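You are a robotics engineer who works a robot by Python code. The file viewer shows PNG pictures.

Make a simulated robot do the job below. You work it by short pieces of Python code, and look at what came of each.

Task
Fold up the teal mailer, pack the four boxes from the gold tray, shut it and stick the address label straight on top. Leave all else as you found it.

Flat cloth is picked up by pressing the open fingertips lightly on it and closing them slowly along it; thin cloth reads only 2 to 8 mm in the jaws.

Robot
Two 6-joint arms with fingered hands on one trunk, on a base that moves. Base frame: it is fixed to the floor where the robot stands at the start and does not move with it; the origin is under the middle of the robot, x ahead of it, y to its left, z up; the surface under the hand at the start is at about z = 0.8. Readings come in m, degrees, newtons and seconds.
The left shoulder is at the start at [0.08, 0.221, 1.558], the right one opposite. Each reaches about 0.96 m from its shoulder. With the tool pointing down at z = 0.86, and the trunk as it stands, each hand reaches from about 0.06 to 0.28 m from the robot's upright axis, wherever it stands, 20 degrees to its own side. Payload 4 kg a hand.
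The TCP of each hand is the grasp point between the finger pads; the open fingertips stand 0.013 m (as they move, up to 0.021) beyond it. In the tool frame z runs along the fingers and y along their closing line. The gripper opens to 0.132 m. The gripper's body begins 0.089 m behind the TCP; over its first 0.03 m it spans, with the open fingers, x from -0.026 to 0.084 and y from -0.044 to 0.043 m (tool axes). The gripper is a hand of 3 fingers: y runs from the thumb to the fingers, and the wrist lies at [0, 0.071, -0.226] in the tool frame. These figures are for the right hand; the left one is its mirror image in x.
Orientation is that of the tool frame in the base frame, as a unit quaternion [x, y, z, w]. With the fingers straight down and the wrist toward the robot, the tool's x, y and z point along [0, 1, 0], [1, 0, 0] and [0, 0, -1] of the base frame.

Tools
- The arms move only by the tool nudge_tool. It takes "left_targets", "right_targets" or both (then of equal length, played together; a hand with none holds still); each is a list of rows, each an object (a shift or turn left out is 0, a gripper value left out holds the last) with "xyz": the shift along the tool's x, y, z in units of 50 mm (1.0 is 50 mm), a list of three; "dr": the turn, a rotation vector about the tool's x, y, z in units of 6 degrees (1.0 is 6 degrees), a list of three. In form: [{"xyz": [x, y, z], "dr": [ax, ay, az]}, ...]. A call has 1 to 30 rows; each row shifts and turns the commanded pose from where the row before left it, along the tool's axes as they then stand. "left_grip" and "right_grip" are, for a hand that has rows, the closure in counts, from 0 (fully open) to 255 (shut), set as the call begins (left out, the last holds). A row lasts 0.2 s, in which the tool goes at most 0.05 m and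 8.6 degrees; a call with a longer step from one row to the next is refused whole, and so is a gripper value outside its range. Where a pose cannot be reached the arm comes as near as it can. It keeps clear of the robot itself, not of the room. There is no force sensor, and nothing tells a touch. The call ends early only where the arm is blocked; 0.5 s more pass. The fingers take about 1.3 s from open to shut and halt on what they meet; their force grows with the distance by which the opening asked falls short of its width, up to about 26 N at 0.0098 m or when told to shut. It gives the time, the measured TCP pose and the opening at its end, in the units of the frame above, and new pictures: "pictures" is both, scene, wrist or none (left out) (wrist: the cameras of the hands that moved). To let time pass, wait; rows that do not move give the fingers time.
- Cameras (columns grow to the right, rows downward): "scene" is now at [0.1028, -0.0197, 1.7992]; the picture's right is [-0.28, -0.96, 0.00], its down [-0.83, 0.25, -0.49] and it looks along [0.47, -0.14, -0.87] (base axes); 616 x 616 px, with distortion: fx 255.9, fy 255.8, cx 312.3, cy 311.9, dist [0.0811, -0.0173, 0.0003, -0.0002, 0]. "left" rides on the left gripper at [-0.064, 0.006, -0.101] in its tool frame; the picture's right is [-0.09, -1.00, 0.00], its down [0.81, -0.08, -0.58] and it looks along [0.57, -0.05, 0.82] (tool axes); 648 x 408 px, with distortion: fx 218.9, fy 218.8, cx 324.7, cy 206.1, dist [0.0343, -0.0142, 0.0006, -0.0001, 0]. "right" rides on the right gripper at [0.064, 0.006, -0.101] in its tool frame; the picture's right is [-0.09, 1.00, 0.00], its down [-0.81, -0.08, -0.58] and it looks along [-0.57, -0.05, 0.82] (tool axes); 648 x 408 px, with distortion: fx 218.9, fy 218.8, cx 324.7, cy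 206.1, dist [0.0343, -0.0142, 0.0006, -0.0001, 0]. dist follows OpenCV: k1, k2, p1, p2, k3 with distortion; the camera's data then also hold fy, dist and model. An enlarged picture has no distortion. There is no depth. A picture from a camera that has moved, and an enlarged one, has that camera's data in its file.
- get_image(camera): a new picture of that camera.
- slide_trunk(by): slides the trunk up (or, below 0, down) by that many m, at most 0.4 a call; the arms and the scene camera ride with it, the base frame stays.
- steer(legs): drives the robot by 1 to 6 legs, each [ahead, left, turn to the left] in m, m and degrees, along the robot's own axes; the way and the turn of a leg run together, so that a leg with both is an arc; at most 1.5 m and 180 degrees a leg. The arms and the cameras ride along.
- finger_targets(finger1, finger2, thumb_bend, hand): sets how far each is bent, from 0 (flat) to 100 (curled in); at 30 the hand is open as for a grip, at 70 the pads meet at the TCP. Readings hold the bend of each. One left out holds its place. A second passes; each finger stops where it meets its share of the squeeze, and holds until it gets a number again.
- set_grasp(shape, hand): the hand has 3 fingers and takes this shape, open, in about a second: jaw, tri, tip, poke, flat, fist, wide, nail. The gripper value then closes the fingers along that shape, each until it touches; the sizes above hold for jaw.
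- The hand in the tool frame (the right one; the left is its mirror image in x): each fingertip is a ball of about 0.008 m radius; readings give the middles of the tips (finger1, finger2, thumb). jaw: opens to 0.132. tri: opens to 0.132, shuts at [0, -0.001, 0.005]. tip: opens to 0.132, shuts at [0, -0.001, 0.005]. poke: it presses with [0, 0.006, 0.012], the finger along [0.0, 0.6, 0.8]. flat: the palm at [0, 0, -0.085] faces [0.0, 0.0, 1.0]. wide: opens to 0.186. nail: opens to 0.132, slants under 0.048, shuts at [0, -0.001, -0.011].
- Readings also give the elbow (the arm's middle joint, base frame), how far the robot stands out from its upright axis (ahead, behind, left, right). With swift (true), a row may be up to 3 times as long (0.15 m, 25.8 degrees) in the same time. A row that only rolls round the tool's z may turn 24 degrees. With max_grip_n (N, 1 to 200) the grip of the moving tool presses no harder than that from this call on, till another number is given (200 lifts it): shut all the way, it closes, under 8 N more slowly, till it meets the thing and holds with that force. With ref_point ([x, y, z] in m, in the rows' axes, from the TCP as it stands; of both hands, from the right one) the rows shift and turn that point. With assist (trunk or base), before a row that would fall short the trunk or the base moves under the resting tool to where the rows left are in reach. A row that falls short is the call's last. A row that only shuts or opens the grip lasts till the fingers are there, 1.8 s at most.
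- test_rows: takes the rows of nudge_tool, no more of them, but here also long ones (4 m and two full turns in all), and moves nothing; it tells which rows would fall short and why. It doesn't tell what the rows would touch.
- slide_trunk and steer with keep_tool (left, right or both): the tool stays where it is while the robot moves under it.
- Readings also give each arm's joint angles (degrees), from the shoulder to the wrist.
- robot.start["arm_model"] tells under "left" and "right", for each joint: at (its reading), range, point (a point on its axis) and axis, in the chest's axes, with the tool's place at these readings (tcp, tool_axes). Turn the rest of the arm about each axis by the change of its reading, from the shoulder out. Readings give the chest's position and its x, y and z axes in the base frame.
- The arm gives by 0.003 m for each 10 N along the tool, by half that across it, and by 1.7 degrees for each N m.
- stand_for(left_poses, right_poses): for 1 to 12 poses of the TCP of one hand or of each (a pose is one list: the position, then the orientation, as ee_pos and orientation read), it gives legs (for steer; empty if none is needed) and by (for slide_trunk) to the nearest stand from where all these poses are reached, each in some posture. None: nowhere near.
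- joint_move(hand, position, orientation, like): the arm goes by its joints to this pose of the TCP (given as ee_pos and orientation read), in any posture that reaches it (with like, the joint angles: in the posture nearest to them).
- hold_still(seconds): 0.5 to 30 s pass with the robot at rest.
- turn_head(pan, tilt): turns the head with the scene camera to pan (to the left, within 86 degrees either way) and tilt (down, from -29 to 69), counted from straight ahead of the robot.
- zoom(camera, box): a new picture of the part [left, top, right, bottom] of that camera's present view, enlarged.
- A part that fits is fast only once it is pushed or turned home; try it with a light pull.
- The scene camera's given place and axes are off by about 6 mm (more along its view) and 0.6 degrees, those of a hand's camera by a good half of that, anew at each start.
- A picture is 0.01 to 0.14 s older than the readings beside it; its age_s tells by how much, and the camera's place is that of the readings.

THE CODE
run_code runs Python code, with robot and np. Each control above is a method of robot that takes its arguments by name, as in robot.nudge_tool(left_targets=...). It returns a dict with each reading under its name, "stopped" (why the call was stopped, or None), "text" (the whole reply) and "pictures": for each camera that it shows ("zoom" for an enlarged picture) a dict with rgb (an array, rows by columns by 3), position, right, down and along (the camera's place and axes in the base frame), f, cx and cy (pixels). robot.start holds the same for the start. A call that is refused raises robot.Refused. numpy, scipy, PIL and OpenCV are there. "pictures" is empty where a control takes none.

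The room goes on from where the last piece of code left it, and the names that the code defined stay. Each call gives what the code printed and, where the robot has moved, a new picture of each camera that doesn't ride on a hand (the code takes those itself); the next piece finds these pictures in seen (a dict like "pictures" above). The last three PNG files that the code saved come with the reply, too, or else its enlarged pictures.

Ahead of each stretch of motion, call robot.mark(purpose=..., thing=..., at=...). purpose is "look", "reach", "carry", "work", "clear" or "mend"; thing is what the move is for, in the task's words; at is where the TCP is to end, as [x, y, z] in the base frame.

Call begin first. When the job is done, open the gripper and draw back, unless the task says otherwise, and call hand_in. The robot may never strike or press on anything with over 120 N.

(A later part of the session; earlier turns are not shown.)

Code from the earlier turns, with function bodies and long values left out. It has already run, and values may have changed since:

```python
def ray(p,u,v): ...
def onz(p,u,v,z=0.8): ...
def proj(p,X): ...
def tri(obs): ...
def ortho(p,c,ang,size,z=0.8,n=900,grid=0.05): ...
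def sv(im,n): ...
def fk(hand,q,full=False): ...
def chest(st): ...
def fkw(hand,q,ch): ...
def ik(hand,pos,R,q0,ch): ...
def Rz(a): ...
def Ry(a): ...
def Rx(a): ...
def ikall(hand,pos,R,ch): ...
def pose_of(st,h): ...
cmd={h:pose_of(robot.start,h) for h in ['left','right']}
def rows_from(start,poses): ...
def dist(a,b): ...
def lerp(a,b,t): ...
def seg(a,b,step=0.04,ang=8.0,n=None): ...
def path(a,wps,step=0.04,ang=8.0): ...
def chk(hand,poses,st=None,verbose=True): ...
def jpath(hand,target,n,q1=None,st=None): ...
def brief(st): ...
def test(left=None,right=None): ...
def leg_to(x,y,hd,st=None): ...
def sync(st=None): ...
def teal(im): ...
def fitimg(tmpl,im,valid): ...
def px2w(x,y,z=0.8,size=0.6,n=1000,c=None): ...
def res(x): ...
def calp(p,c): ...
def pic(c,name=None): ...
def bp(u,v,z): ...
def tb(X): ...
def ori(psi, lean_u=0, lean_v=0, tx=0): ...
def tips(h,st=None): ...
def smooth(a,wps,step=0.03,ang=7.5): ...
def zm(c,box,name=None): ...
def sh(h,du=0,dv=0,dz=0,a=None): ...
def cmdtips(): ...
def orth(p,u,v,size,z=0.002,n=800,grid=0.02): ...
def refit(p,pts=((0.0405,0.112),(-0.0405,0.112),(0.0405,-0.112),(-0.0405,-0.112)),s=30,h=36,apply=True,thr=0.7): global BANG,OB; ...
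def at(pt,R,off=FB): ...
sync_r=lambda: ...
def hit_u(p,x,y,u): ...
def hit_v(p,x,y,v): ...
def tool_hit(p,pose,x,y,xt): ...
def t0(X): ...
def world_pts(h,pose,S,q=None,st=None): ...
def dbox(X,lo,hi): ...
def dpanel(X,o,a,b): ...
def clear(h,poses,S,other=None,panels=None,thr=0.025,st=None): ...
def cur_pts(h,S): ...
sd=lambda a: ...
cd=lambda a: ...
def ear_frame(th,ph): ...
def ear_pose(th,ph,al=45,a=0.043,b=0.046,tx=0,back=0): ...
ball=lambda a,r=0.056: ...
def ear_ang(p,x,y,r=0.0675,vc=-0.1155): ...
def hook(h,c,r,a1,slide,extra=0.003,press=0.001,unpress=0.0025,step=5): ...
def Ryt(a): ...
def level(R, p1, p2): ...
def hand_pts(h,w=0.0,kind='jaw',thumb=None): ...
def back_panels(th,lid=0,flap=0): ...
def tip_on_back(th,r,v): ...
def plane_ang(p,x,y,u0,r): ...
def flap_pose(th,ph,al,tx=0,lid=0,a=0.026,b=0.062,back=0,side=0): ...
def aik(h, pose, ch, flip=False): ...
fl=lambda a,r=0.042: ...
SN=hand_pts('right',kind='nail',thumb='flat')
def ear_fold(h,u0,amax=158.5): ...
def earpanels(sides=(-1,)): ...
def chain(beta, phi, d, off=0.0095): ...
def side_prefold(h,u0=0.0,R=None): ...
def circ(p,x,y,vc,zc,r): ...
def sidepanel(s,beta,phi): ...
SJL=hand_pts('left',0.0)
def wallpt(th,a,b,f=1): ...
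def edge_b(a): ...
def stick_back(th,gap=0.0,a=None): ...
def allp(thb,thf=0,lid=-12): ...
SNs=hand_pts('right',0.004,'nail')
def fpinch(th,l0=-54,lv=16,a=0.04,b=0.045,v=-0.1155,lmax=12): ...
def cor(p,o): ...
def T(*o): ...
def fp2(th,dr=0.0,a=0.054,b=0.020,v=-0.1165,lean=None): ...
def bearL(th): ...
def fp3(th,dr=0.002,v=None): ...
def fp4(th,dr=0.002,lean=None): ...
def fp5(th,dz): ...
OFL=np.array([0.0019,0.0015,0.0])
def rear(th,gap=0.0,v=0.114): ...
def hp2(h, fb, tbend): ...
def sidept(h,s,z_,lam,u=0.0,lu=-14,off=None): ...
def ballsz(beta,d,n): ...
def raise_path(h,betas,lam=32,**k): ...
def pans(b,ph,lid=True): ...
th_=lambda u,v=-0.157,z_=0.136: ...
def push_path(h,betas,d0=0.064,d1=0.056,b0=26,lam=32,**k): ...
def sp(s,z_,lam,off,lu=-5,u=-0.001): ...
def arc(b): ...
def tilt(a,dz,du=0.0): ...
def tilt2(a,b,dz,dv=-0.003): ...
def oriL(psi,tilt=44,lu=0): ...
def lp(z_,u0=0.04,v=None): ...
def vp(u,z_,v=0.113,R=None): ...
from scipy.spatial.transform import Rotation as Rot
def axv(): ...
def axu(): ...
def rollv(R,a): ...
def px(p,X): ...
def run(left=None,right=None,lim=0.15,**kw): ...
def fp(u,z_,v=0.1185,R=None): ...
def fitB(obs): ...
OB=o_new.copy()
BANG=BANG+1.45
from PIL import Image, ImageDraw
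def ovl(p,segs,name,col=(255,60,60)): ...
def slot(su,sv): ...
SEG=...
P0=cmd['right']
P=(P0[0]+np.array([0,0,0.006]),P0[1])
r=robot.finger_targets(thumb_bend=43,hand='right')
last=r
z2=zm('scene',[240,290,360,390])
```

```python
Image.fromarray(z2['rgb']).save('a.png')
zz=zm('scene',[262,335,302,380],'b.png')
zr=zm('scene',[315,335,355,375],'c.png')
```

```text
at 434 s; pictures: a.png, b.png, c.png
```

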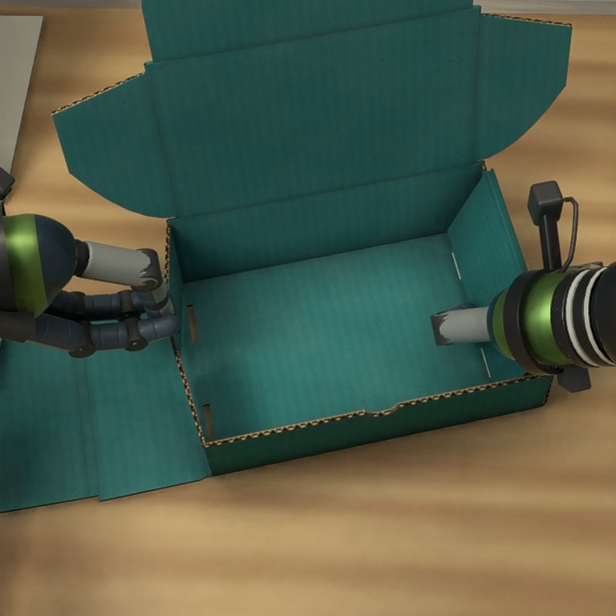

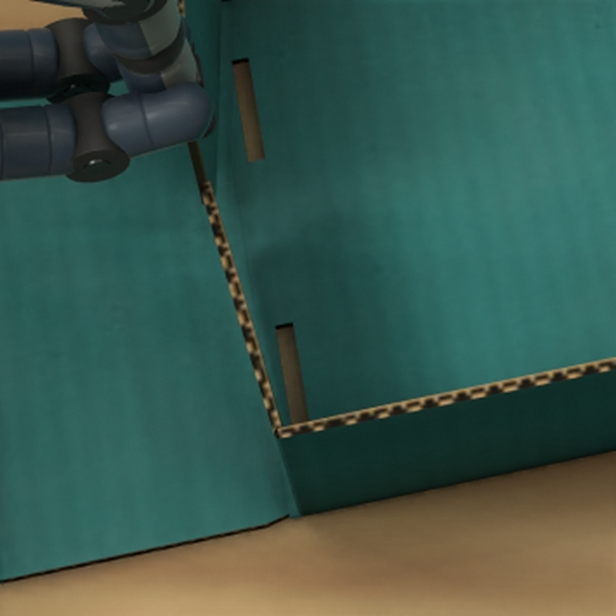

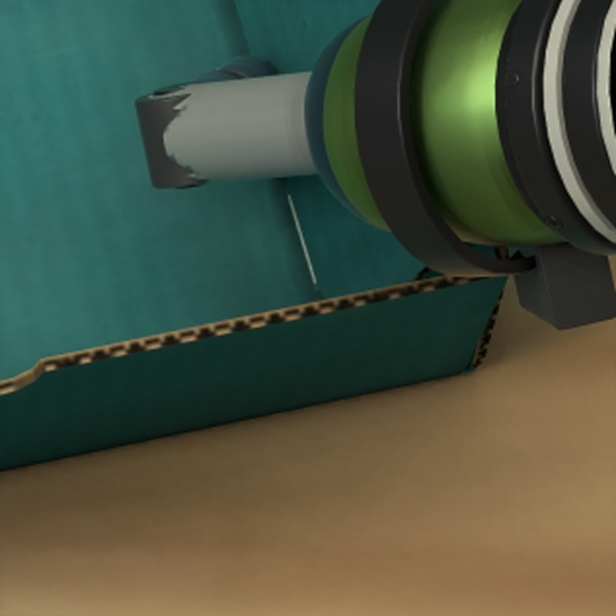

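```python
def setB(o,a):
    global OB,BANG
    OB=np.array([o[0],o[1],0.8]); BANG=float(a)
o,a,res=fitB([(zz,240,59,0.056,0.112,0.0025),(zz,257,159,0.025,0.112,0.0025),(zz,284,324,-0.025,0.112,0.0025),(zz,299,516,-0.078,0.1145,0.0),(zr,470,372,-0.078,-0.1145,0.003)])
print(o,a,res,tb(np.r_[o,0.8]))
setB(o,a)
for nm,p,x,y in [('FLtop',zz,281,433),('Fmid',zz,600,368),('F2',zr,60,363),('F3',zr,400,290)]:
    print(nm,np.round(tb(np.ravel(onz(p,x,y,0.8+0.0745))),4))
print('L',[np.round(t,4) for t in tips('left')]); print('R',[np.round(t,4) for t in tips('right')])
RS2=oriL(92,44)
W=[vp(-0.02,0.105,v=0.10,R=RS2),vp(-0.085,0.10,v=0.035,R=RS2),vp(-0.0865,0.084,v=0.025,R=RS2)]
PL=path(cmd['left'],W,step=0.03)
print(test(left=PL))
print(clear('left',PL,SJL,other=cur_pts('right',SN)))
```

```text
[0.6831 0.1334] -8.665891255040243 [[-0.1  0.3]
 [-0.5  0.2]
 [ 0.   0.1]
 [ 1.2  1.5]
 [-0.6 -2.1]] [ 0.0053 -0.0066  0.    ]
FLtop [-0.0867  0.1144  0.0745]
Fmid [-0.0869  0.0377  0.0745]
F2 [-0.0868 -0.0148  0.0745]
F3 [-0.0861 -0.0907  0.0745]
L [array([0.013 , 0.1292, 0.0953]), array([-0.0115,  0.1258,  0.0987]), array([0.001 , 0.129 , 0.0973])]
R [array([ 0.0026, -0.1256,  0.0311]), array([-0.0182, -0.125 ,  0.0179]), array([-0.0032, -0.0815,  0.0157])]
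every row is in reach
left fingertips at the last pose, as now bent (base frame): [[0.604, 0.172, 0.883], [0.58, 0.173, 0.886], [0.592, 0.175, 0.885]]
None
left n 7 worst 0.0000 min [  0. -10.  92.  83. -91.  93.] max [ 15.   1. 104.  84. -76.  96.] end [  0. -10. 101.  83. -76.  93.]
  clear (m,row,sphere): {} max joint step [3. 2. 4. 0. 3. 2.]
[[ 15.4107   1.4543  92.3141  84.0279 -91.364   93.7353]
 [ 13.5761  -0.944   95.8245  83.8984 -89.6324  95.0366]
 [ 11.037   -3.4125  98.2576  83.6761 -87.1135  95.2751]
 [  8.2644  -5.7562 100.4495  83.4333 -84.3509  95.4348]
 [  5.2392  -7.9627 102.4051  83.1792 -81.3267  95.5378]
 [  1.9448 -10.0159 104.1268  82.9206 -78.0255  95.6074]
 [  0.1167  -9.7912 101.2497  83.3911 -75.8962  93.1279]]
at 436 s; pictures: scene
```

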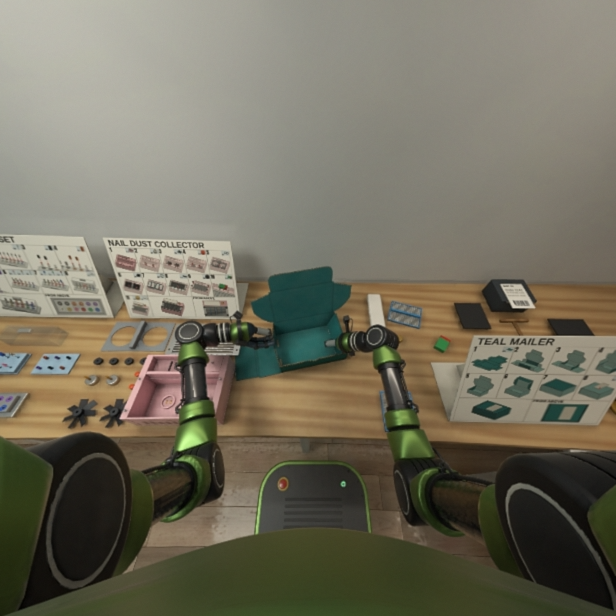

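```python
W=[vp(-0.02,0.106,v=0.10,R=RS2),vp(-0.083,0.104,v=0.035,R=RS2),vp(-0.0878,0.092,v=0.022,R=RS2)]
PE=vp(-0.0878,0.080,v=0.022,R=RS2)
robot.mark(purpose='reach',thing='teal mailer front wall (hold down by its top edge)',at=list(map(float,PE[0])))
r=run(left=path(cmd['left'],W,step=0.025)+path(W[-1],[PE],step=0.004),lim=0.2)
print('L',[np.round(t,4) for t in tips('left')],last['left_fingertips']); print('R',[np.round(t,4) for t in tips('right')])
pl=pic('left','l.png'); z2=zm('scene',[240,290,360,390]); ovl(z2,SEG,'o.png')
```

```text
left [0.589  0.1736 0.8853] err [-0.7  1.4  1.4] 0.6deg w 0.0003 bend [74.0, 75.0, 70.0] q [-0.1, -10.3, 0.0, 101.6, 83.3, -75.8, 92.4]
right [0.6614 0.0118 0.8176] err [-2.5 -2.6 -1.9] 0.3deg w 0.032 bend [75.0, 76.0, 48.0] q [-4.0, 0.1, 0.0, 92.6, 44.9, -72.8, 61.8]
t 437.9 stopped None
L [array([-0.0867,  0.0234,  0.0839]), array([-0.1106,  0.0215,  0.0858]), array([-0.0993,  0.0237,  0.0842])] [[-0.0123, -0.0008, 0.0029], [0.0117, -0.0031, 0.0022], [0.0003, -0.0006, 0.0021]]
R [array([ 0.003 , -0.1273,  0.0312]), array([-0.0174, -0.1264,  0.0176]), array([-0.0048, -0.082 ,  0.0174])]
at 438 s; pictures: scene, l.png, o.png
```

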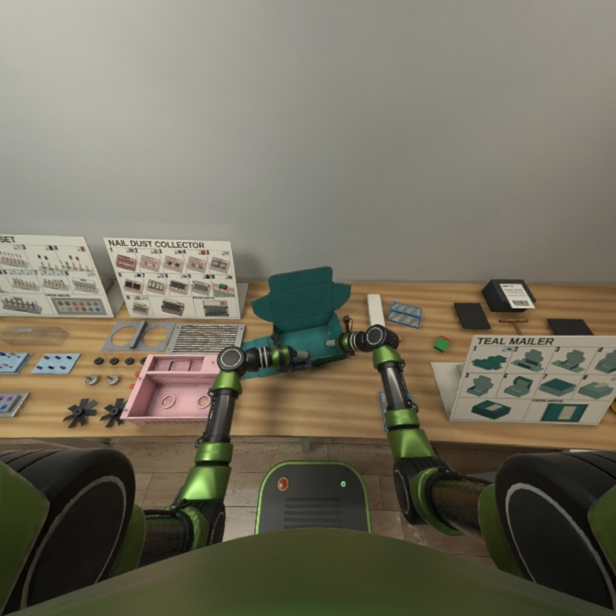

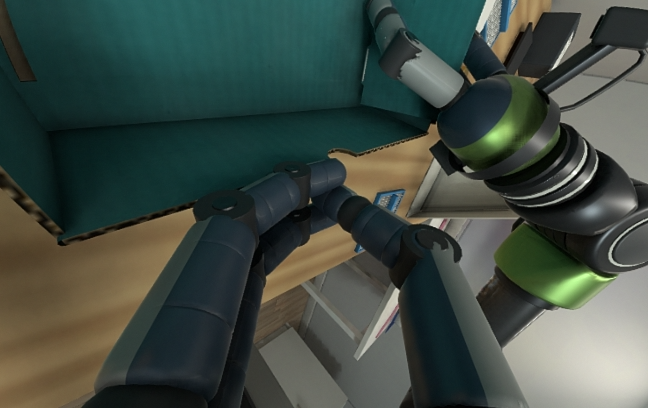

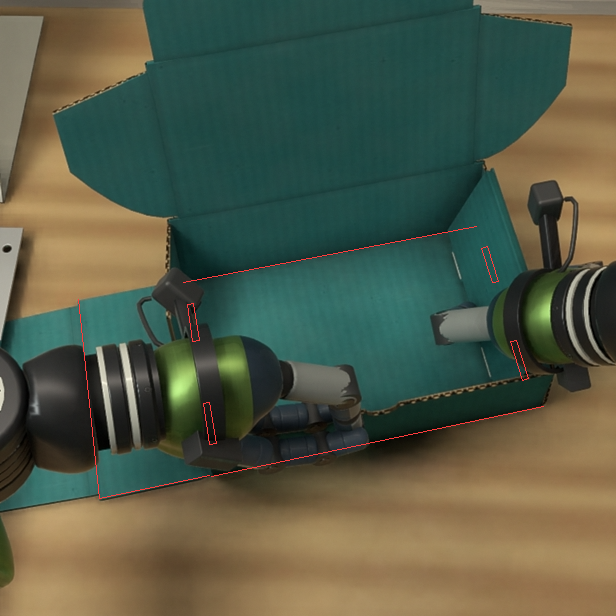

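```python
P1=vp(-0.0875,0.0765,v=0.022,R=RS2); P2=vp(-0.0785,0.0765,v=0.022,R=RS2)
robot.mark(purpose='work',thing='teal mailer front wall (hold down and upright)',at=list(map(float,P2[0])))
r=run(left=path(cmd['left'],[P1,P2],step=0.002))
P0=cmd['right']; P=(P0[0]+np.array([0,0,0.008]),P0[1])
r=run(right=path(P0,[P],step=0.002))
print('L',[np.round(t,4) for t in tips('left')],last['left_fingertips']); print('R',[np.round(t,4) for t in tips('right')],last['right_fingertips'])
pl=pic('left','l.png'); z2=zm('scene',[240,290,360,390]); ovl(z2,SEG,'o.png'); pr=pic('right','r.png')
```

```text
left [0.6003 0.1713 0.8818] err [1.4 0.5 1.4] 0.6deg w 0.0003 bend [74.0, 75.0, 70.0] q [0.2, -8.8, 0.0, 99.5, 83.7, -76.1, 91.7]
right [0.6613 0.0116 0.8176] err [-2.6 -2.8 -1.9] 0.5deg w 0.0313 bend [76.0, 76.0, 48.0] q [-4.0, 0.2, 0.0, 92.6, 44.9, -72.9, 61.8]
t 440.0 stopped None
left [0.6003 0.1717 0.8837] err [1.4 0.9 3.3] 0.5deg w 0.0003 bend [74.0, 75.0, 70.0] q [0.3, -8.8, 0.0, 99.4, 83.9, -76.1, 91.6]
right [0.6627 0.0105 0.8263] err [-1.2 -3.9 -1.2] 0.5deg w 0.0429 bend [76.0, 76.0, 48.0] q [-3.9, 0.2, 0.0, 93.9, 44.6, -73.9, 62.7]
t 441.3 stopped None
L [array([-0.0752,  0.0232,  0.0823]), array([-0.0991,  0.0188,  0.0848]), array([-0.0878,  0.0235,  0.0826])] [[-0.0123, -0.0008, 0.0029], [0.0117, -0.0053, 0.0035], [0.0003, -0.0006, 0.0021]]
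R [array([ 0.0037, -0.1264,  0.0392]), array([-0.0166, -0.1267,  0.0273]), array([-0.001 , -0.0707,  0.0228])] [[0.0115, 0.0025, -0.0077], [-0.0119, 0.0021, -0.0091], [0.0002, -0.0539, 0.0016]]
at 442 s; pictures: scene, l.png, o.png, r.png
```

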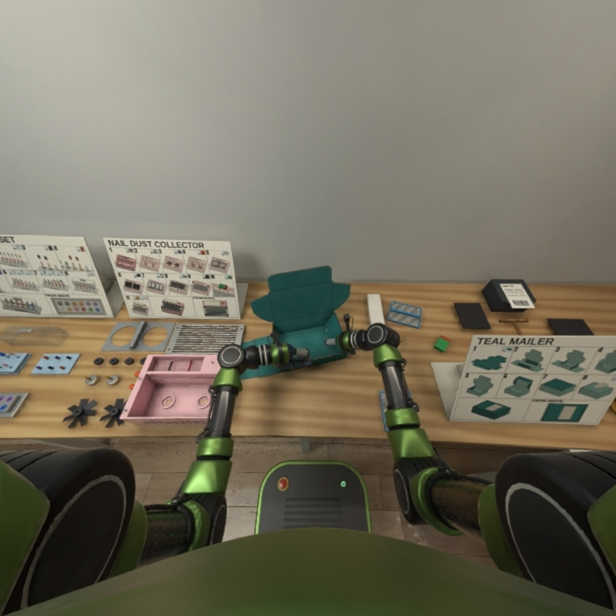

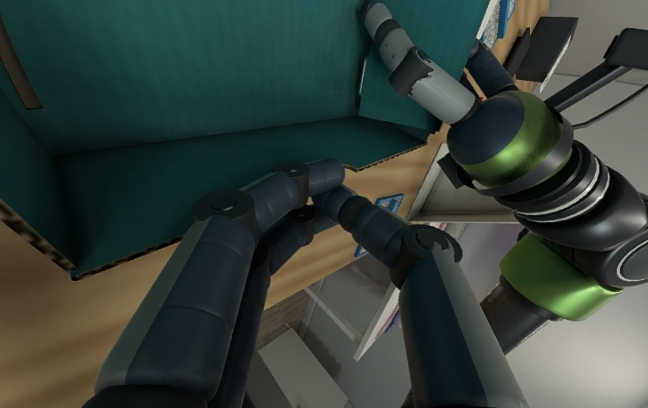

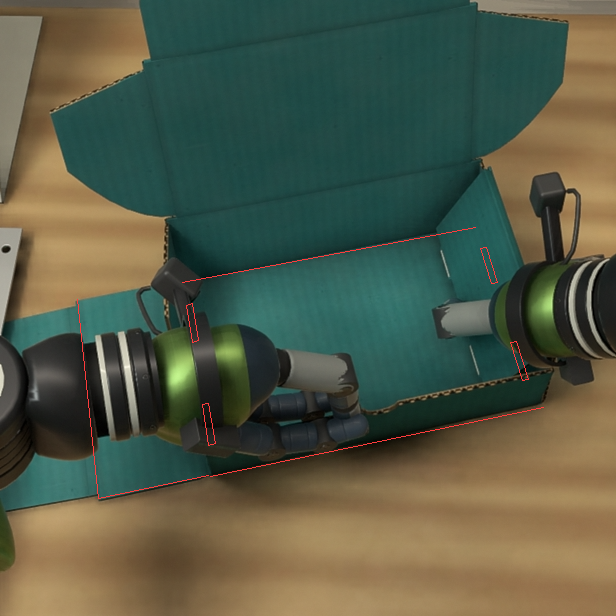

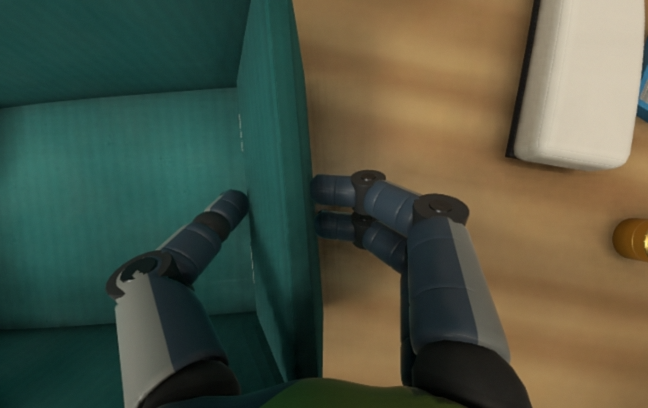

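```python
P2=vp(-0.0785,0.074,v=0.022,R=RS2)
r=run(left=path(cmd['left'],[P2],step=0.002))
robot.mark(purpose='work',thing='teal mailer right inner wall (press out against the ears)',at=list(map(float,cmd['right'][0])))
P0=cmd['right']
r=run(right=[P0]*5,right_grip=255,max_grip_n=200)
print('L',[np.round(t,4) for t in tips('left')],last['left_fingertips']); print('R',[np.round(t,4) for t in tips('right')],last['right_fingertips'])
pl=pic('left','l.png'); z2=zm('scene',[240,290,360,390]); ovl(z2,SEG,'o.png'); pr=pic('right','r.png')
```

```text
left [0.6014 0.1724 0.8825] err [2.5 1.6 4.6] 0.7deg w 0.0003 bend [74.0, 75.0, 70.0] q [0.5, -8.8, 0.0, 99.2, 84.1, -76.3, 91.3]
right [0.6627 0.0106 0.8265] err [-1.2 -3.8 -1. ] 0.4deg w 0.0407 bend [76.0, 76.0, 48.0] q [-3.9, 0.2, 0.0, 93.8, 44.5, -73.9, 62.7]
t 442.2 stopped None
left [0.6018 0.1724 0.8825] err [2.9 1.6 4.6] 0.7deg w 0.0003 bend [74.0, 75.0, 70.0] q [0.5, -8.8, 0.0, 99.2, 84.2, -76.4, 91.2]
right [0.6623 0.0098 0.8269] err [-1.6 -4.6 -0.6] 0.5deg w 0.0255 bend [77.0, 78.0, 48.0] q [-3.7, 0.3, 0.0, 93.6, 44.8, -74.0, 62.4]
t 443.2 stopped None
L [array([-0.0738,  0.0241,  0.0811]), array([-0.0977,  0.0198,  0.0836]), array([-0.0854,  0.0233,  0.0821])] [[-0.0123, -0.0008, 0.0029], [0.0117, -0.0053, 0.0035], [-0.0007, -0.0019, 0.0024]]
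R [array([ 0.0025, -0.1258,  0.0416]), array([-0.0179, -0.1249,  0.0282]), array([-0.0014, -0.0876,  0.0241])] [[0.0118, 0.0012, -0.0097], [-0.0126, -0.0005, -0.01], [0.0, -0.0377, 0.0015]]
at 443 s; pictures: scene, l.png, o.png, r.png
```

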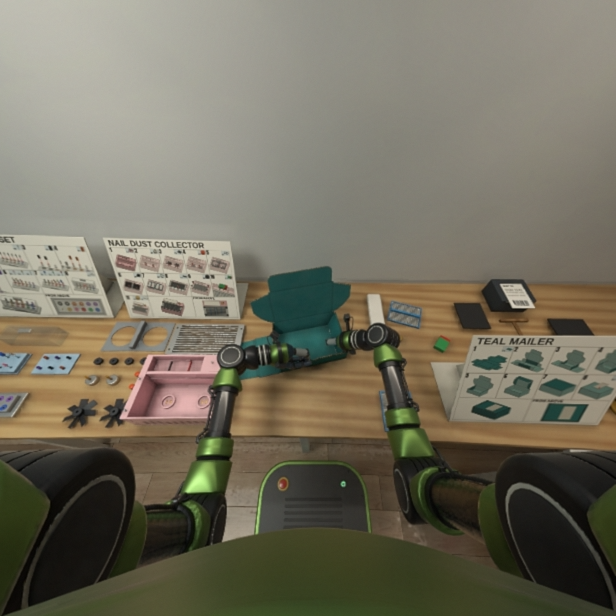

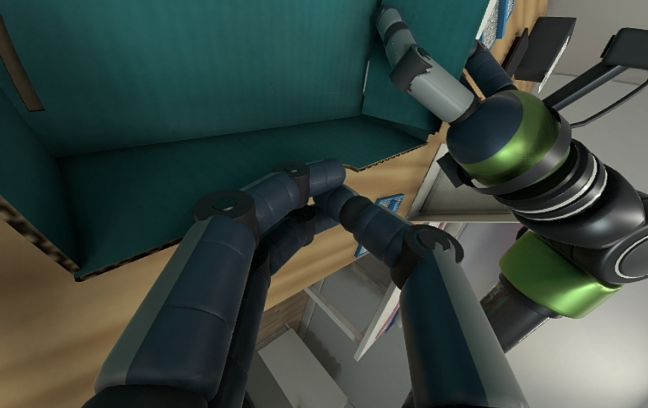

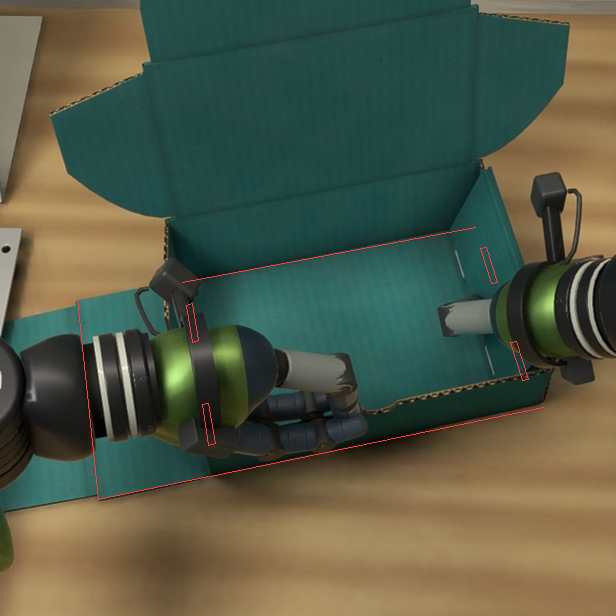

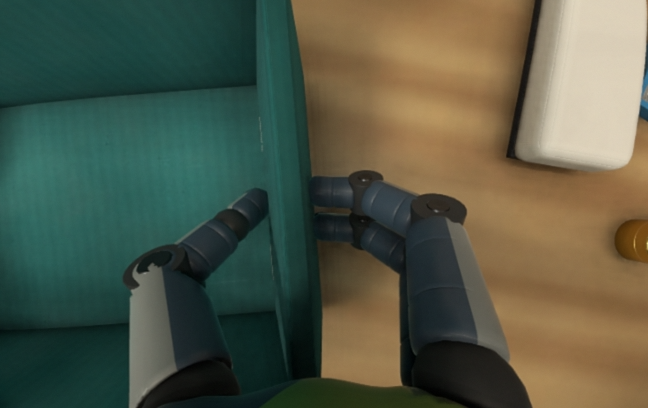

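```python
z=zm('right',[220,0,340,110],'a.png')
z3=zm('scene',[323,312,348,337],'b.png')
z4=zm('left',[340,20,470,160],'c.png')
```

```text
at 443 s; pictures: a.png, b.png, c.png
```

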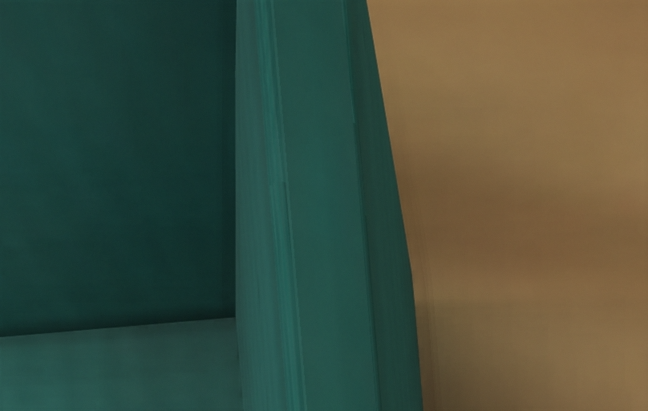

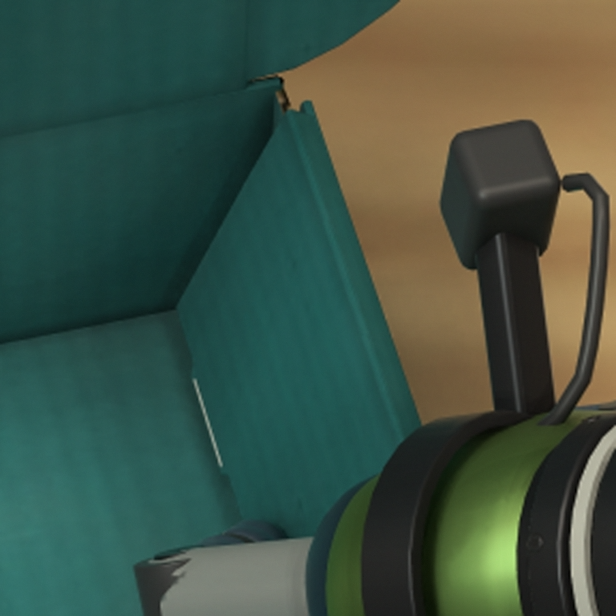

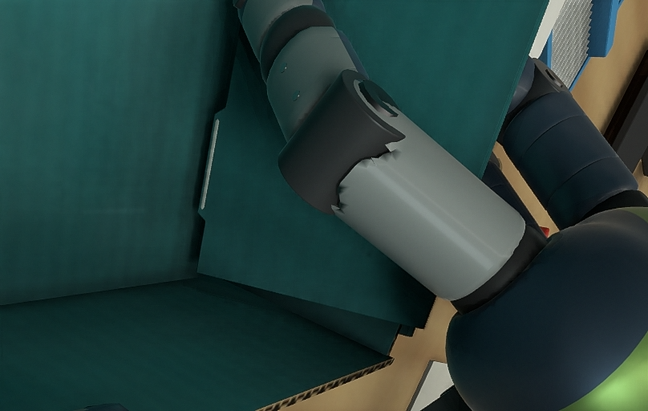

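```python
P0=cmd['right']; P=(P0[0]+np.array([0,0,-0.006]),P0[1])
r=run(right=path(P0,[P],step=0.002)+[P]*2)
print('R',[np.round(t,4) for t in tips('right')],last['right_fingertips'])
z4=zm('left',[340,20,470,160],'c.png'); pr=pic('right','r.png')
```

```text
left [0.6006 0.1725 0.8819] err [1.7 1.7 4. ] 0.7deg w 0.0003 bend [74.0, 75.0, 70.0] q [0.5, -8.7, 0.0, 99.1, 84.2, -76.3, 91.1]
right [0.6631 0.0091 0.8254] err [-0.8 -5.3  3.9] 0.6deg w 0.0254 bend [78.0, 78.0, 48.0] q [-3.6, 0.4, 0.0, 93.1, 45.2, -73.6, 61.9]
t 444.5 stopped None
R [array([ 0.0038, -0.1255,  0.0402]), array([-0.0173, -0.126 ,  0.028 ]), array([-0.0007, -0.0888,  0.0225])] [[0.0123, 0.0003, -0.0095], [-0.012, 0.0001, -0.0113], [-0.0003, -0.0371, 0.0016]]
at 445 s; pictures: scene, c.png, r.png
```

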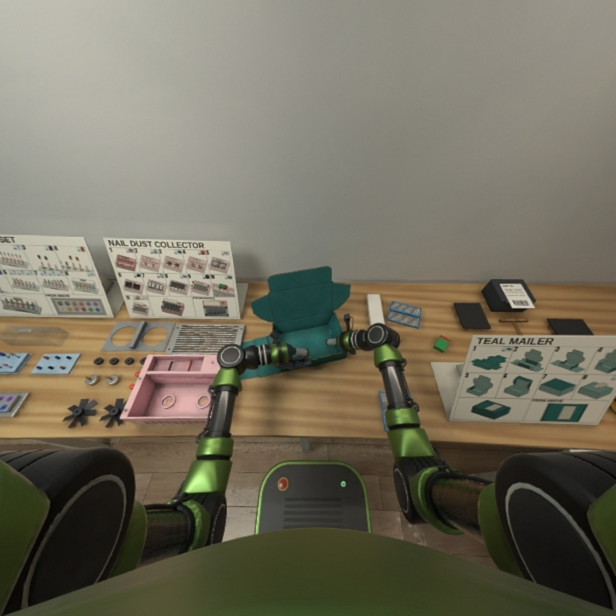

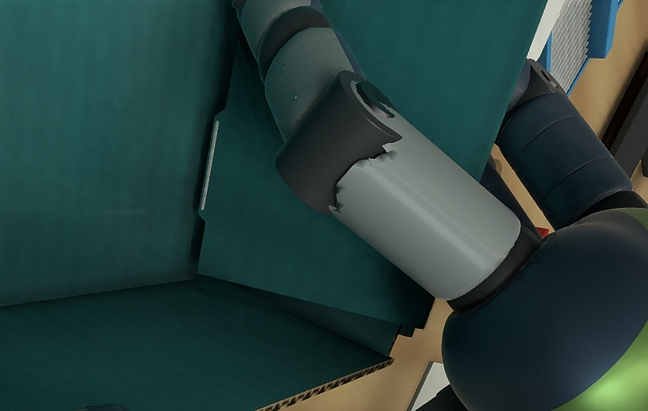

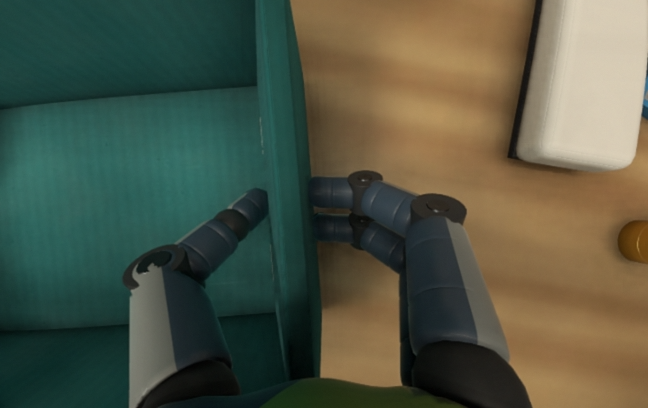

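```python
print(type(SJL), np.round(np.array(SJL),3) if not isinstance(SJL,dict) else SJL)
print(np.round(np.array(SN),3))
bpn=back_panels(84,-5,0); print(type(bpn), bpn if len(str(bpn))<1500 else str(bpn)[:1500])
print(np.round(tb(cmd['right'][0]),4), np.round(Rot.from_euler('z',-BANG,degrees=True).as_matrix()@cmd['right'][1],3))
```

```text
<class 'numpy.ndarray'> [[-0.012  0.008  0.005  0.008]
 [-0.012  0.016 -0.003  0.009]
 [-0.012  0.024 -0.011  0.01 ]
 [-0.012  0.024 -0.011  0.01 ]
 [-0.012  0.032 -0.026  0.011]
 [-0.012  0.04  -0.04   0.012]
 [-0.012  0.04  -0.04   0.012]
 [-0.012  0.034 -0.068  0.012]
 [-0.012  0.027 -0.095  0.013]
 [ 0.012  0.008  0.005  0.008]
 [ 0.012  0.016 -0.003  0.009]
 [ 0.012  0.024 -0.011  0.01 ]
 [ 0.012  0.024 -0.011  0.01 ]
 [ 0.012  0.032 -0.026  0.011]
 [ 0.012  0.04  -0.04   0.012]
 [ 0.012  0.04  -0.04   0.012]
 [ 0.012  0.034 -0.068  0.012]
 [ 0.012  0.027 -0.095  0.013]
 [-0.    -0.009  0.004  0.008]
 [-0.    -0.017 -0.006  0.009]
 [-0.    -0.026 -0.016  0.01 ]
 [-0.    -0.034 -0.026  0.011]
 [-0.    -0.042 -0.036  0.012]
 [-0.    -0.042 -0.036  0.012]
 [-0.    -0.037 -0.051  0.012]
 [-0.    -0.032 -0.066  0.012]
 [-0.    -0.027 -0.08   0.013]
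 [-0.    -0.022 -0.095  0.013]
 [-0.     0.012 -0.115  0.03 ]
 [-0.    -0.012 -0.115  0.03 ]
 [-0.     0.015 -0.145  0.042]
 [-0.     0.04  -0.185  0.042]
 [-0.     0.071 -0.226  0.058]
 [-0.068  0.007 -0.108  0.018]
 [-0.045  0.007 -0.125  0.012]
 [ 0.045 -0.005 -0.16   0.02 ]]
[[ 0.012  0.023 -0.011  0.008]
 [ 0.012  0.032 -0.018  0.009]
 [ 0.012  0.042 -0.024  0.01 ]
 [ 0.012  0.042 -0.024  0.01 ]
 [ 0.012  0.05  -0.038  0.011]
 [ 0.012  0.057 -0.053  0.012]
 [ 0.012  0.057 -0.053  0.012]
 [ 0.012  0.042 -0.074  0.012]
 [ 0.012  0.027 -0.095  0.013]
 [-0.012  0.023 -0.011  0.008]
 [-0.012  0.032 -0.018  0.009]
 [-0.012  0.042 -0.024  0.01 ]
 [-0.012  0.042 -0.024  0.01 ]
 [-0.012  0.05  -0.038  0.011]
 [-0.012  0.057 -0.053  0.012]
 [-0.012  0.057 -0.053  0.012]
 [-0.012  0.042 -0.074  0.012]
 [-0.012  0.027 -0.095  0.013]
 [ 0.    -0.104 -0.015  0.008]
 [ 0.    -0.094 -0.026  0.009]
 [ 0.    -0.085 -0.038  0.01 ]
 [ 0.    -0.076 -0.049  0.011]
 [ 0.    -0.066 -0.061  0.012]
 [ 0.    -0.066 -0.061  0.012]
 [ 0.    -0.055 -0.07   0.012]
 [ 0.    -0.044 -0.078  0.012]
 [ 0.    -0.033 -0.087  0.013]
 [ 0.    -0.022 -0.095  0.013]
 [ 0.     0.012 -0.115  0.03 ]
 [ 0.    -0.012 -0.115  0.03 ]
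 [ 0.     0.015 -0.145  0.042]
 [ 0.     0.04  -0.185  0.042]
 [ 0.     0.071 -0.226  0.058]
 [ 0.068  0.007 -0.108  0.018]
 [ 0.045  0.007 -0.125  0.012]
 [-0.045 -0.005 -0.16   0.02 ]]
<class 'dict'> {'back': (array([ 0.0765, -0.115 ,  0.001 ]), array([0.0076, 0.    , 0.0721]), array([0.  , 0.23, 0.  ])), 'bearR': (array([ 0.0765, -0.115 ,  0.001 ]), array([0.0069, 0.    , 0.0656]), array([-0.   , -0.072, -0.   ])), 'bearL': (array([0.0765, 0.115 , 0.001 ]), array([0.0069, 0.    , 0.0656]), array([0.   , 0.072, 0.   ])), 'lid': (array([ 0.0841, -0.107 ,  0.0731]), array([0.0412, 0.    , 0.212 ]), array([0.   , 0.214, 0.   ])), 'flapR': (array([ 0.0898, -0.107 ,  0.1026]), array([0.02  , 0.    , 0.1031]), array([-0.   , -0.063,  0.   ])), 'flapL': (array([0.0879, 0.107 , 0.0927]), array([0.0219, 0.    , 0.1129]), array([0.   , 0.063, 0.   ]))}
[-0.001  -0.1204  0.0215] [[ 0.829  0.004  0.56 ]
 [ 0.03  -0.999 -0.037]
 [ 0.559  0.047 -0.828]]
at 445 s; pictures: none, as the robot has not moved
```

```python
def W2B(X): return np.array([tb(x) for x in np.atleast_2d(X)])
def sph(pose,S):
    S=np.array(S); return np.c_[W2B(pose[0]+S[:,:3]@pose[1].T),S[:,3]]
SRn=np.array(SNs).copy(); print(SRn[[0,9,18]])
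def d_ss(A,B):
    D=np.linalg.norm(A[:,None,:3]-B[None,:,:3],axis=2)-A[:,None,3]-B[None,:,3]; i=np.unravel_index(D.argmin(),D.shape); return round(D.min(),4),tuple(int(k) for k in i)
def d_pan(A,pn):
    o,e1,e2=pn; P=A[:,:3]-o
    a=np.clip(P@e1/(e1@e1),0,1); b=np.clip(P@e2/(e2@e2),0,1)
    D=np.linalg.norm(P-a[:,None]*e1-b[:,None]*e2,axis=1)-A[:,3]; return round(D.min(),4),int(D.argmin())
bpn=back_panels(83,-5,0)
def rollR(pose,a,piv):
    Q=Rot.from_rotvec(np.radians(a)*axv()).as_matrix(); return (piv+Q@(pose[0]-piv),Q@pose[1])
PR0=pose_of(last,'right') if False else cmd['right']
piv=bp(-0.003,-0.113,0.03)
for ra in (0,-8,-14):
    PRr=rollR(PR0,ra,piv); B_=sph(PRr,SRn)
    print('right roll',ra,'cam',np.round(B_[33],3),'lowest',round((B_[:,2]-B_[:,3]).min(),4),'front wall',d_pan(B_,(np.array([-0.0765,-0.115,0.0]),np.array([-0.01,0,0.074]),np.array([0,0.23,0]))))
    for psi in (92,105,118):
        for u0 in (0.01,0.025,0.04):
            R=oriL(psi,44); P=at((u0,-0.1225,0.085),R,np.array([0,0,0.003])); A_=sph(P,SJL)
            print('   ',psi,u0,'hands',d_ss(A_,B_),'lid',d_pan(A_,bpn['lid']),'flapR',d_pan(A_,bpn['flapR']))
```

```text
[[ 0.012  0.023 -0.011  0.008]
 [-0.012  0.023 -0.011  0.008]
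 [ 0.    -0.024 -0.012  0.008]]
right roll 0 cam [-0.005 -0.121  0.149  0.018] lowest 0.017 front wall (np.float64(0.0171), 29)
    92 0.01 hands (np.float64(-0.0127), (22, 33)) lid (np.float64(0.0101), 33) flapR (np.float64(0.0565), 33)
    92 0.025 hands (np.float64(0.001), (24, 33)) lid (np.float64(-0.0046), 33) flapR (np.float64(0.0514), 1)
    92 0.04 hands (np.float64(0.0155), (24, 33)) lid (np.float64(-0.0168), 33) flapR (np.float64(0.0381), 1)
    105 0.01 hands (np.float64(-0.0148), (24, 33)) lid (np.float64(0.0303), 33) flapR (np.float64(0.0671), 0)
    105 0.025 hands (np.float64(-0.0014), (24, 33)) lid (np.float64(0.0157), 33) flapR (np.float64(0.0531), 0)
    105 0.04 hands (np.float64(0.0131), (24, 33)) lid (np.float64(0.001), 33) flapR (np.float64(0.0398), 0)
    118 0.01 hands (np.float64(-0.0172), (24, 33)) lid (np.float64(0.0528), 33) flapR (np.float64(0.069), 0)
    118 0.025 hands (np.float64(-0.0038), (24, 33)) lid (np.float64(0.0381), 33) flapR (np.float64(0.0547), 19)
    118 0.04 hands (np.float64(0.0095), (25, 33)) lid (np.float64(0.0234), 33) flapR (np.float64(0.0397), 19)
right roll -8 cam [-0.022 -0.121  0.148  0.018] lowest 0.0151 front wall (np.float64(0.004), 29)
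    92 0.01 hands (np.float64(0.0025), (24, 33)) lid (np.float64(0.0101), 33) flapR (np.float64(0.0565), 33)
    92 0.025 hands (np.float64(0.0171), (24, 33)) lid (np.float64(-0.0046), 33) flapR (np.float64(0.0514), 1)
    92 0.04 hands (np.float64(0.0318), (24, 33)) lid (np.float64(-0.0168), 33) flapR (np.float64(0.0381), 1)
    105 0.01 hands (np.float64(0.0001), (24, 33)) lid (np.float64(0.0303), 33) flapR (np.float64(0.0671), 0)
    105 0.025 hands (np.float64(0.0146), (24, 33)) lid (np.float64(0.0157), 33) flapR (np.float64(0.0531), 0)
    105 0.04 hands (np.float64(0.0294), (24, 33)) lid (np.float64(0.001), 33) flapR (np.float64(0.0398), 0)
    118 0.01 hands (np.float64(-0.0023), (24, 33)) lid (np.float64(0.0528), 33) flapR (np.float64(0.069), 0)
    118 0.025 hands (np.float64(0.0112), (25, 33)) lid (np.float64(0.0381), 33) flapR (np.float64(0.0547), 19)
    118 0.04 hands (np.float64(0.0244), (25, 33)) lid (np.float64(0.0234), 33) flapR (np.float64(0.0397), 19)
right roll -14 cam [-0.034 -0.121  0.145  0.018] lowest 0.0137 front wall (np.float64(-0.0055), 29)
    92 0.01 hands (np.float64(0.0143), (22, 33)) lid (np.float64(0.0101), 33) flapR (np.float64(0.0565), 33)
    92 0.025 hands (np.float64(0.0292), (24, 33)) lid (np.float64(-0.0046), 33) flapR (np.float64(0.0514), 1)
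    92 0.04 hands (np.float64(0.0369), (9, 0)) lid (np.float64(-0.0168), 33) flapR (np.float64(0.0381), 1)
    105 0.01 hands (np.float64(0.0121), (24, 33)) lid (np.float64(0.0303), 33) flapR (np.float64(0.0671), 0)
    105 0.025 hands (np.float64(0.0264), (14, 21)) lid (np.float64(0.0157), 33) flapR (np.float64(0.0531), 0)
    105 0.04 hands (np.float64(0.0354), (9, 0)) lid (np.float64(0.001), 33) flapR (np.float64(0.0398), 0)
    118 0.01 hands (np.float64(0.0069), (14, 25)) lid (np.float64(0.0528), 33) flapR (np.float64(0.069), 0)
    118 0.025 hands (np.float64(0.0187), (14, 24)) lid (np.float64(0.0381), 33) flapR (np.float64(0.0547), 19)
    118 0.04 hands (np.float64(0.0295), (14, 21)) lid (np.float64(0.0234), 33) flapR (np.float64(0.0397), 19)
at 445 s; pictures: none, as the robot has not moved
```

```python
RP=oriL(108,45); TP=np.array([0,0,0.003])
def lp(z_,v=-0.1225,u0=0.036): return cor(at((u0,v,z_),RP,TP),OFL)
W=[cor(at((-0.075,0.022,0.105),oriL(96,44),TP),OFL),cor(at((0.02,-0.01,0.115),oriL(108,45),TP),OFL),lp(0.112,-0.10),lp(0.100,-0.125)]
PL=path(cmd['left'],W,step=0.03)+path(W[-1],[lp(0.092,-0.125)],step=0.004)
B_=sph(cmd['right'],SRn)
for P in PL:
    A_=sph(P,SJL); print(np.round(tb(P[0]),3),d_ss(A_,B_)[0],d_pan(A_,bpn['lid'])[0],end=' | ')
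print(); test(left=PL)
```

```text
[-0.081  0.025  0.093] 0.0745 0.1033 | [-0.074  0.026  0.107] 0.0776 0.1018 | [-0.05   0.018  0.11 ] 0.065 0.0836 | [-0.026  0.01   0.112] 0.0581 0.0657 | [-0.003  0.002  0.115] 0.0535 0.0479 | [ 0.021 -0.006  0.117] 0.0575 0.0303 | [ 0.025 -0.029  0.116] 0.048 0.0262 | [ 0.029 -0.051  0.116] 0.0436 0.0221 | [ 0.033 -0.074  0.115] 0.0297 0.0181 | [ 0.037 -0.096  0.114] 0.0197 0.014 | [ 0.037 -0.121  0.102] 0.0126 0.0115 | [ 0.037 -0.121  0.098] 0.0114 0.0107 | [ 0.037 -0.121  0.094] 0.0106 0.0099 | 
every row is in reach
left fingertips at the last pose, as now bent (base frame): [[0.714, 0.008, 0.891], [0.691, 0.001, 0.894], [0.702, 0.006, 0.892]]
at 445 s; pictures: scene
```

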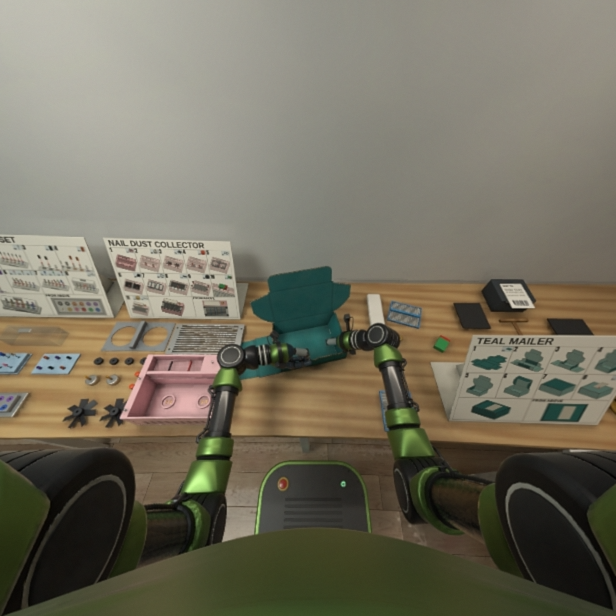

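```python
robot.mark(purpose='reach',thing='teal mailer right wall top (to press it down)',at=list(map(float,PL[-1][0])))
r=run(left=PL,lim=0.25)
print('L',[np.round(t,4) for t in tips('left')],last['left_fingertips']); print('R',[np.round(t,4) for t in tips('right')],last['right_fingertips'])
pl=pic('left','l.png'); pr=pic('right','r.png'); z2=zm('scene',[300,295,370,375],'z2.png')
```

```text
left [0.7019 0.0085 0.8919] err [ 0.5  0.6 -2.2] 0.6deg w 0.0003 bend [73.0, 74.0, 70.0] q [-17.5, 9.8, 0.0, 79.9, 82.9, -42.6, 94.5]
right [0.6621 0.0108 0.8236] err [-1.8 -3.6  2.1] 0.7deg w 0.0246 bend [78.0, 78.0, 48.0] q [-3.7, 0.1, 0.0, 93.4, 45.2, -73.5, 62.1]
t 447.6 stopped None
L [array([ 0.0501, -0.1193,  0.0878]), array([ 0.028 , -0.1278,  0.093 ]), array([ 0.0381, -0.1214,  0.0899])] [[-0.0124, 0.0011, 0.0048], [0.0112, -0.0037, 0.002], [-0.0004, 0.0007, 0.0021]]
R [array([ 0.0015, -0.1237,  0.0391]), array([-0.0179, -0.1229,  0.0259]), array([-0.0023, -0.086 ,  0.0222])] [[0.0118, 0.0, -0.0108], [-0.0116, -0.0015, -0.0107], [0.0002, -0.0383, 0.0002]]
at 448 s; pictures: scene, l.png, r.png, z2.png
```

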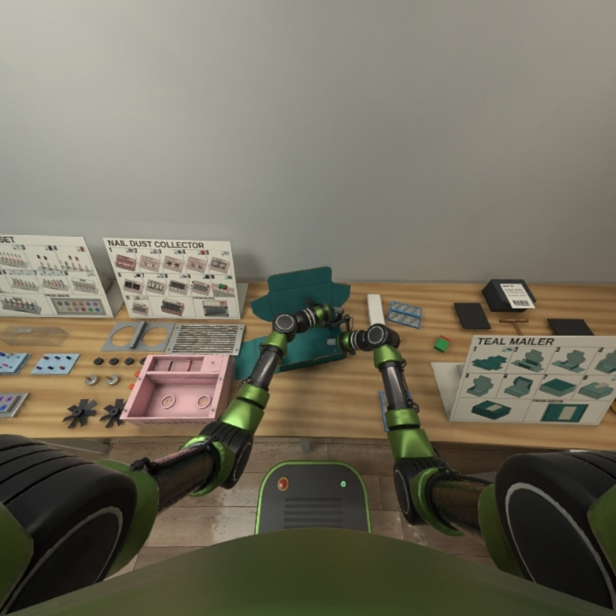

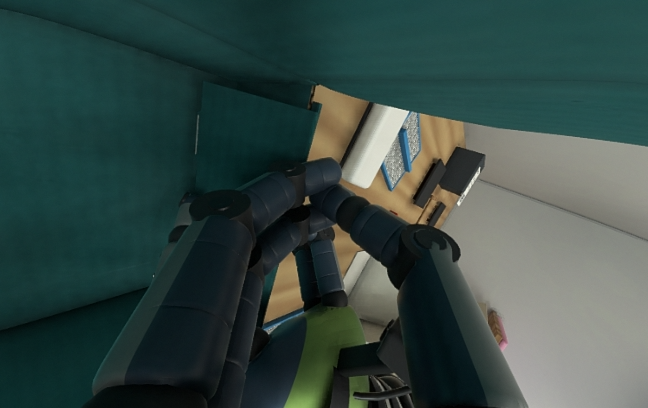

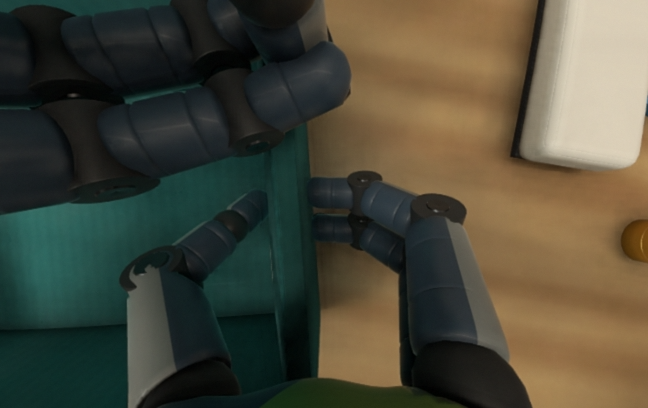

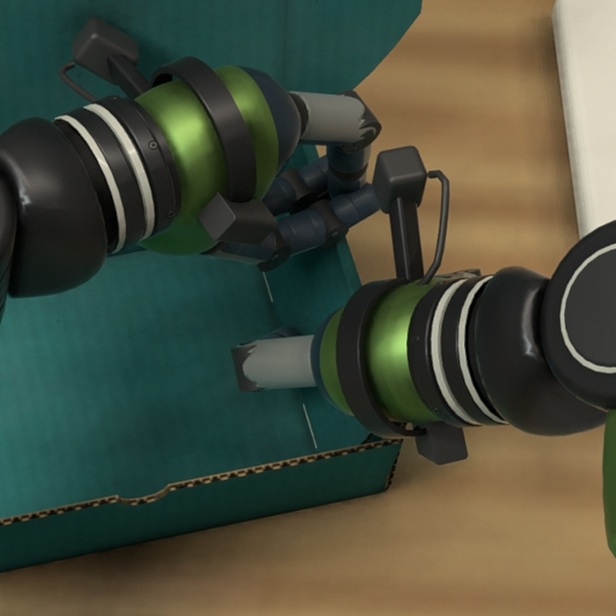

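```python
za=zm('left',[285,72,345,122],'a.png'); zb=zm('left',[165,75,245,175],'b.png')
```

```text
at 450 s; pictures: a.png, b.png
```

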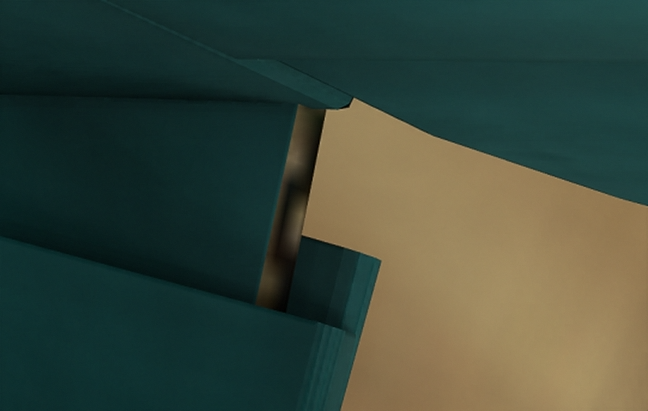

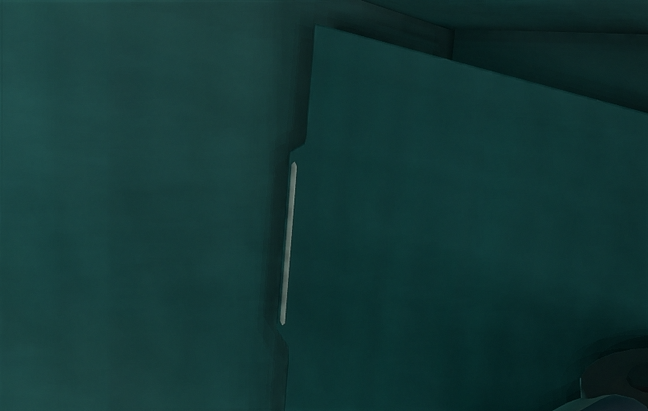

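```python
def ray(p,x,y):
    d=np.array(p['along'])+np.array(p['right'])*(x-p['cx'])/p['f']+np.array(p['down'])*(y-p['cy'])/p['f']
    o=tb(np.array(p['position'])); d=tb(np.array(p['position'])+d)-o
    return o,d/np.linalg.norm(d)
def at_u(p,x,y,u):
    o,d=ray(p,x,y); return o+d*(u-o[0])/d[0]
def at_v(p,x,y,v):
    o,d=ray(p,x,y); return o+d*(v-o[1])/d[1]
def at_z(p,x,y,z_):
    o,d=ray(p,x,y); return o+d*(z_-o[2])/d[2]
print(ray(za,381,260),za['f'])
for nm,x,y in [('outer top',381,260),('inner top',348,332),('ear in',258,300),('ear out',288,312),('ear root in',297,105),('ear root out',325,110),('outer in',302,237)]:
    o,d=ray(za,x,y); print(nm,'elev',round(np.degrees(np.arctan2(-d[2],-d[1])),2),np.round(at_v(za,x,y,-0.1155),4))
zs=zm('scene',[322,322,342,342],'c.png')
for x,y in [(294,163),(283,324),(315,26)]: print(np.round(at_z(zb,x,y,0.0035),4),np.round(at_z(zb,x,y,0.008),4))
print('corner',np.round(at_z(zb,453,57,0.0025),4),np.round(at_z(zb,455,29,0.0025),4))
```

```text
(array([ 0.0747, -0.0354,  0.1573]), array([ 0.0375, -0.719 , -0.694 ])) 1828.2
outer top elev 43.98 [ 0.0789 -0.1155  0.0799]
inner top elev 44.36 [ 0.0749 -0.1155  0.0789]
ear in elev 47.05 [ 0.075  -0.1155  0.0712]
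ear out elev 46.15 [ 0.0749 -0.1155  0.0739]
ear root in elev 47.3 [ 0.0854 -0.1155  0.0704]
ear root out elev 46.53 [ 0.0855 -0.1155  0.0727]
outer in elev 46.29 [ 0.0789 -0.1155  0.0735]
[ 0.0521 -0.0929  0.0035] [ 0.0528 -0.0913  0.008 ]
[ 0.0274 -0.0932  0.0035] [ 0.0288 -0.0915  0.008 ]
[ 0.0712 -0.0943  0.0035] [ 0.0714 -0.0926  0.008 ]
corner [ 0.0728 -0.1153  0.0025] [ 0.0769 -0.115   0.0025]
at 452 s; pictures: c.png
```

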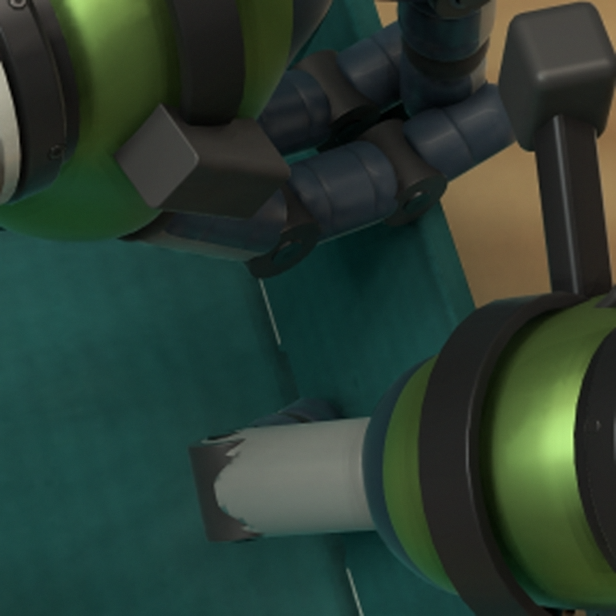

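```python
print(T((zb,283,324),(zs,280,343)))
zc=zm('right',[240,120,300,300],'a.png')
zd=zm('left',[135,250,195,310],'b.png')
ze=zm('scene',[322,335,347,360],'c.png')
print(ray(zs,280,343),ray(zb,283,324))
```

```text
Traceback (most recent call last):
  File "code235", line 1, in <module>
    print(T((zb,283,324),(zs,280,343)))
          ~^^^^^^^^^^^^^^^^^^^^^^^^^^^
  File "code116", line 2, in T
    X,e=tri(list(o)); return tb(X).round(4),round(max(e),4)
        ~~~^^^^^^^^^
  File "code5", line 24, in tri
    d=ray(p,u,v);M=np.eye(3)-np.outer(d,d);A+=M;b+=M@np.array(p['position'])
                   ~~~~~~~~~^~~~~~~~~~~~~~
ValueError: operands could not be broadcast together with shapes (3,3) (6,6)
at 452 s; pictures: none, as the robot has not moved
```

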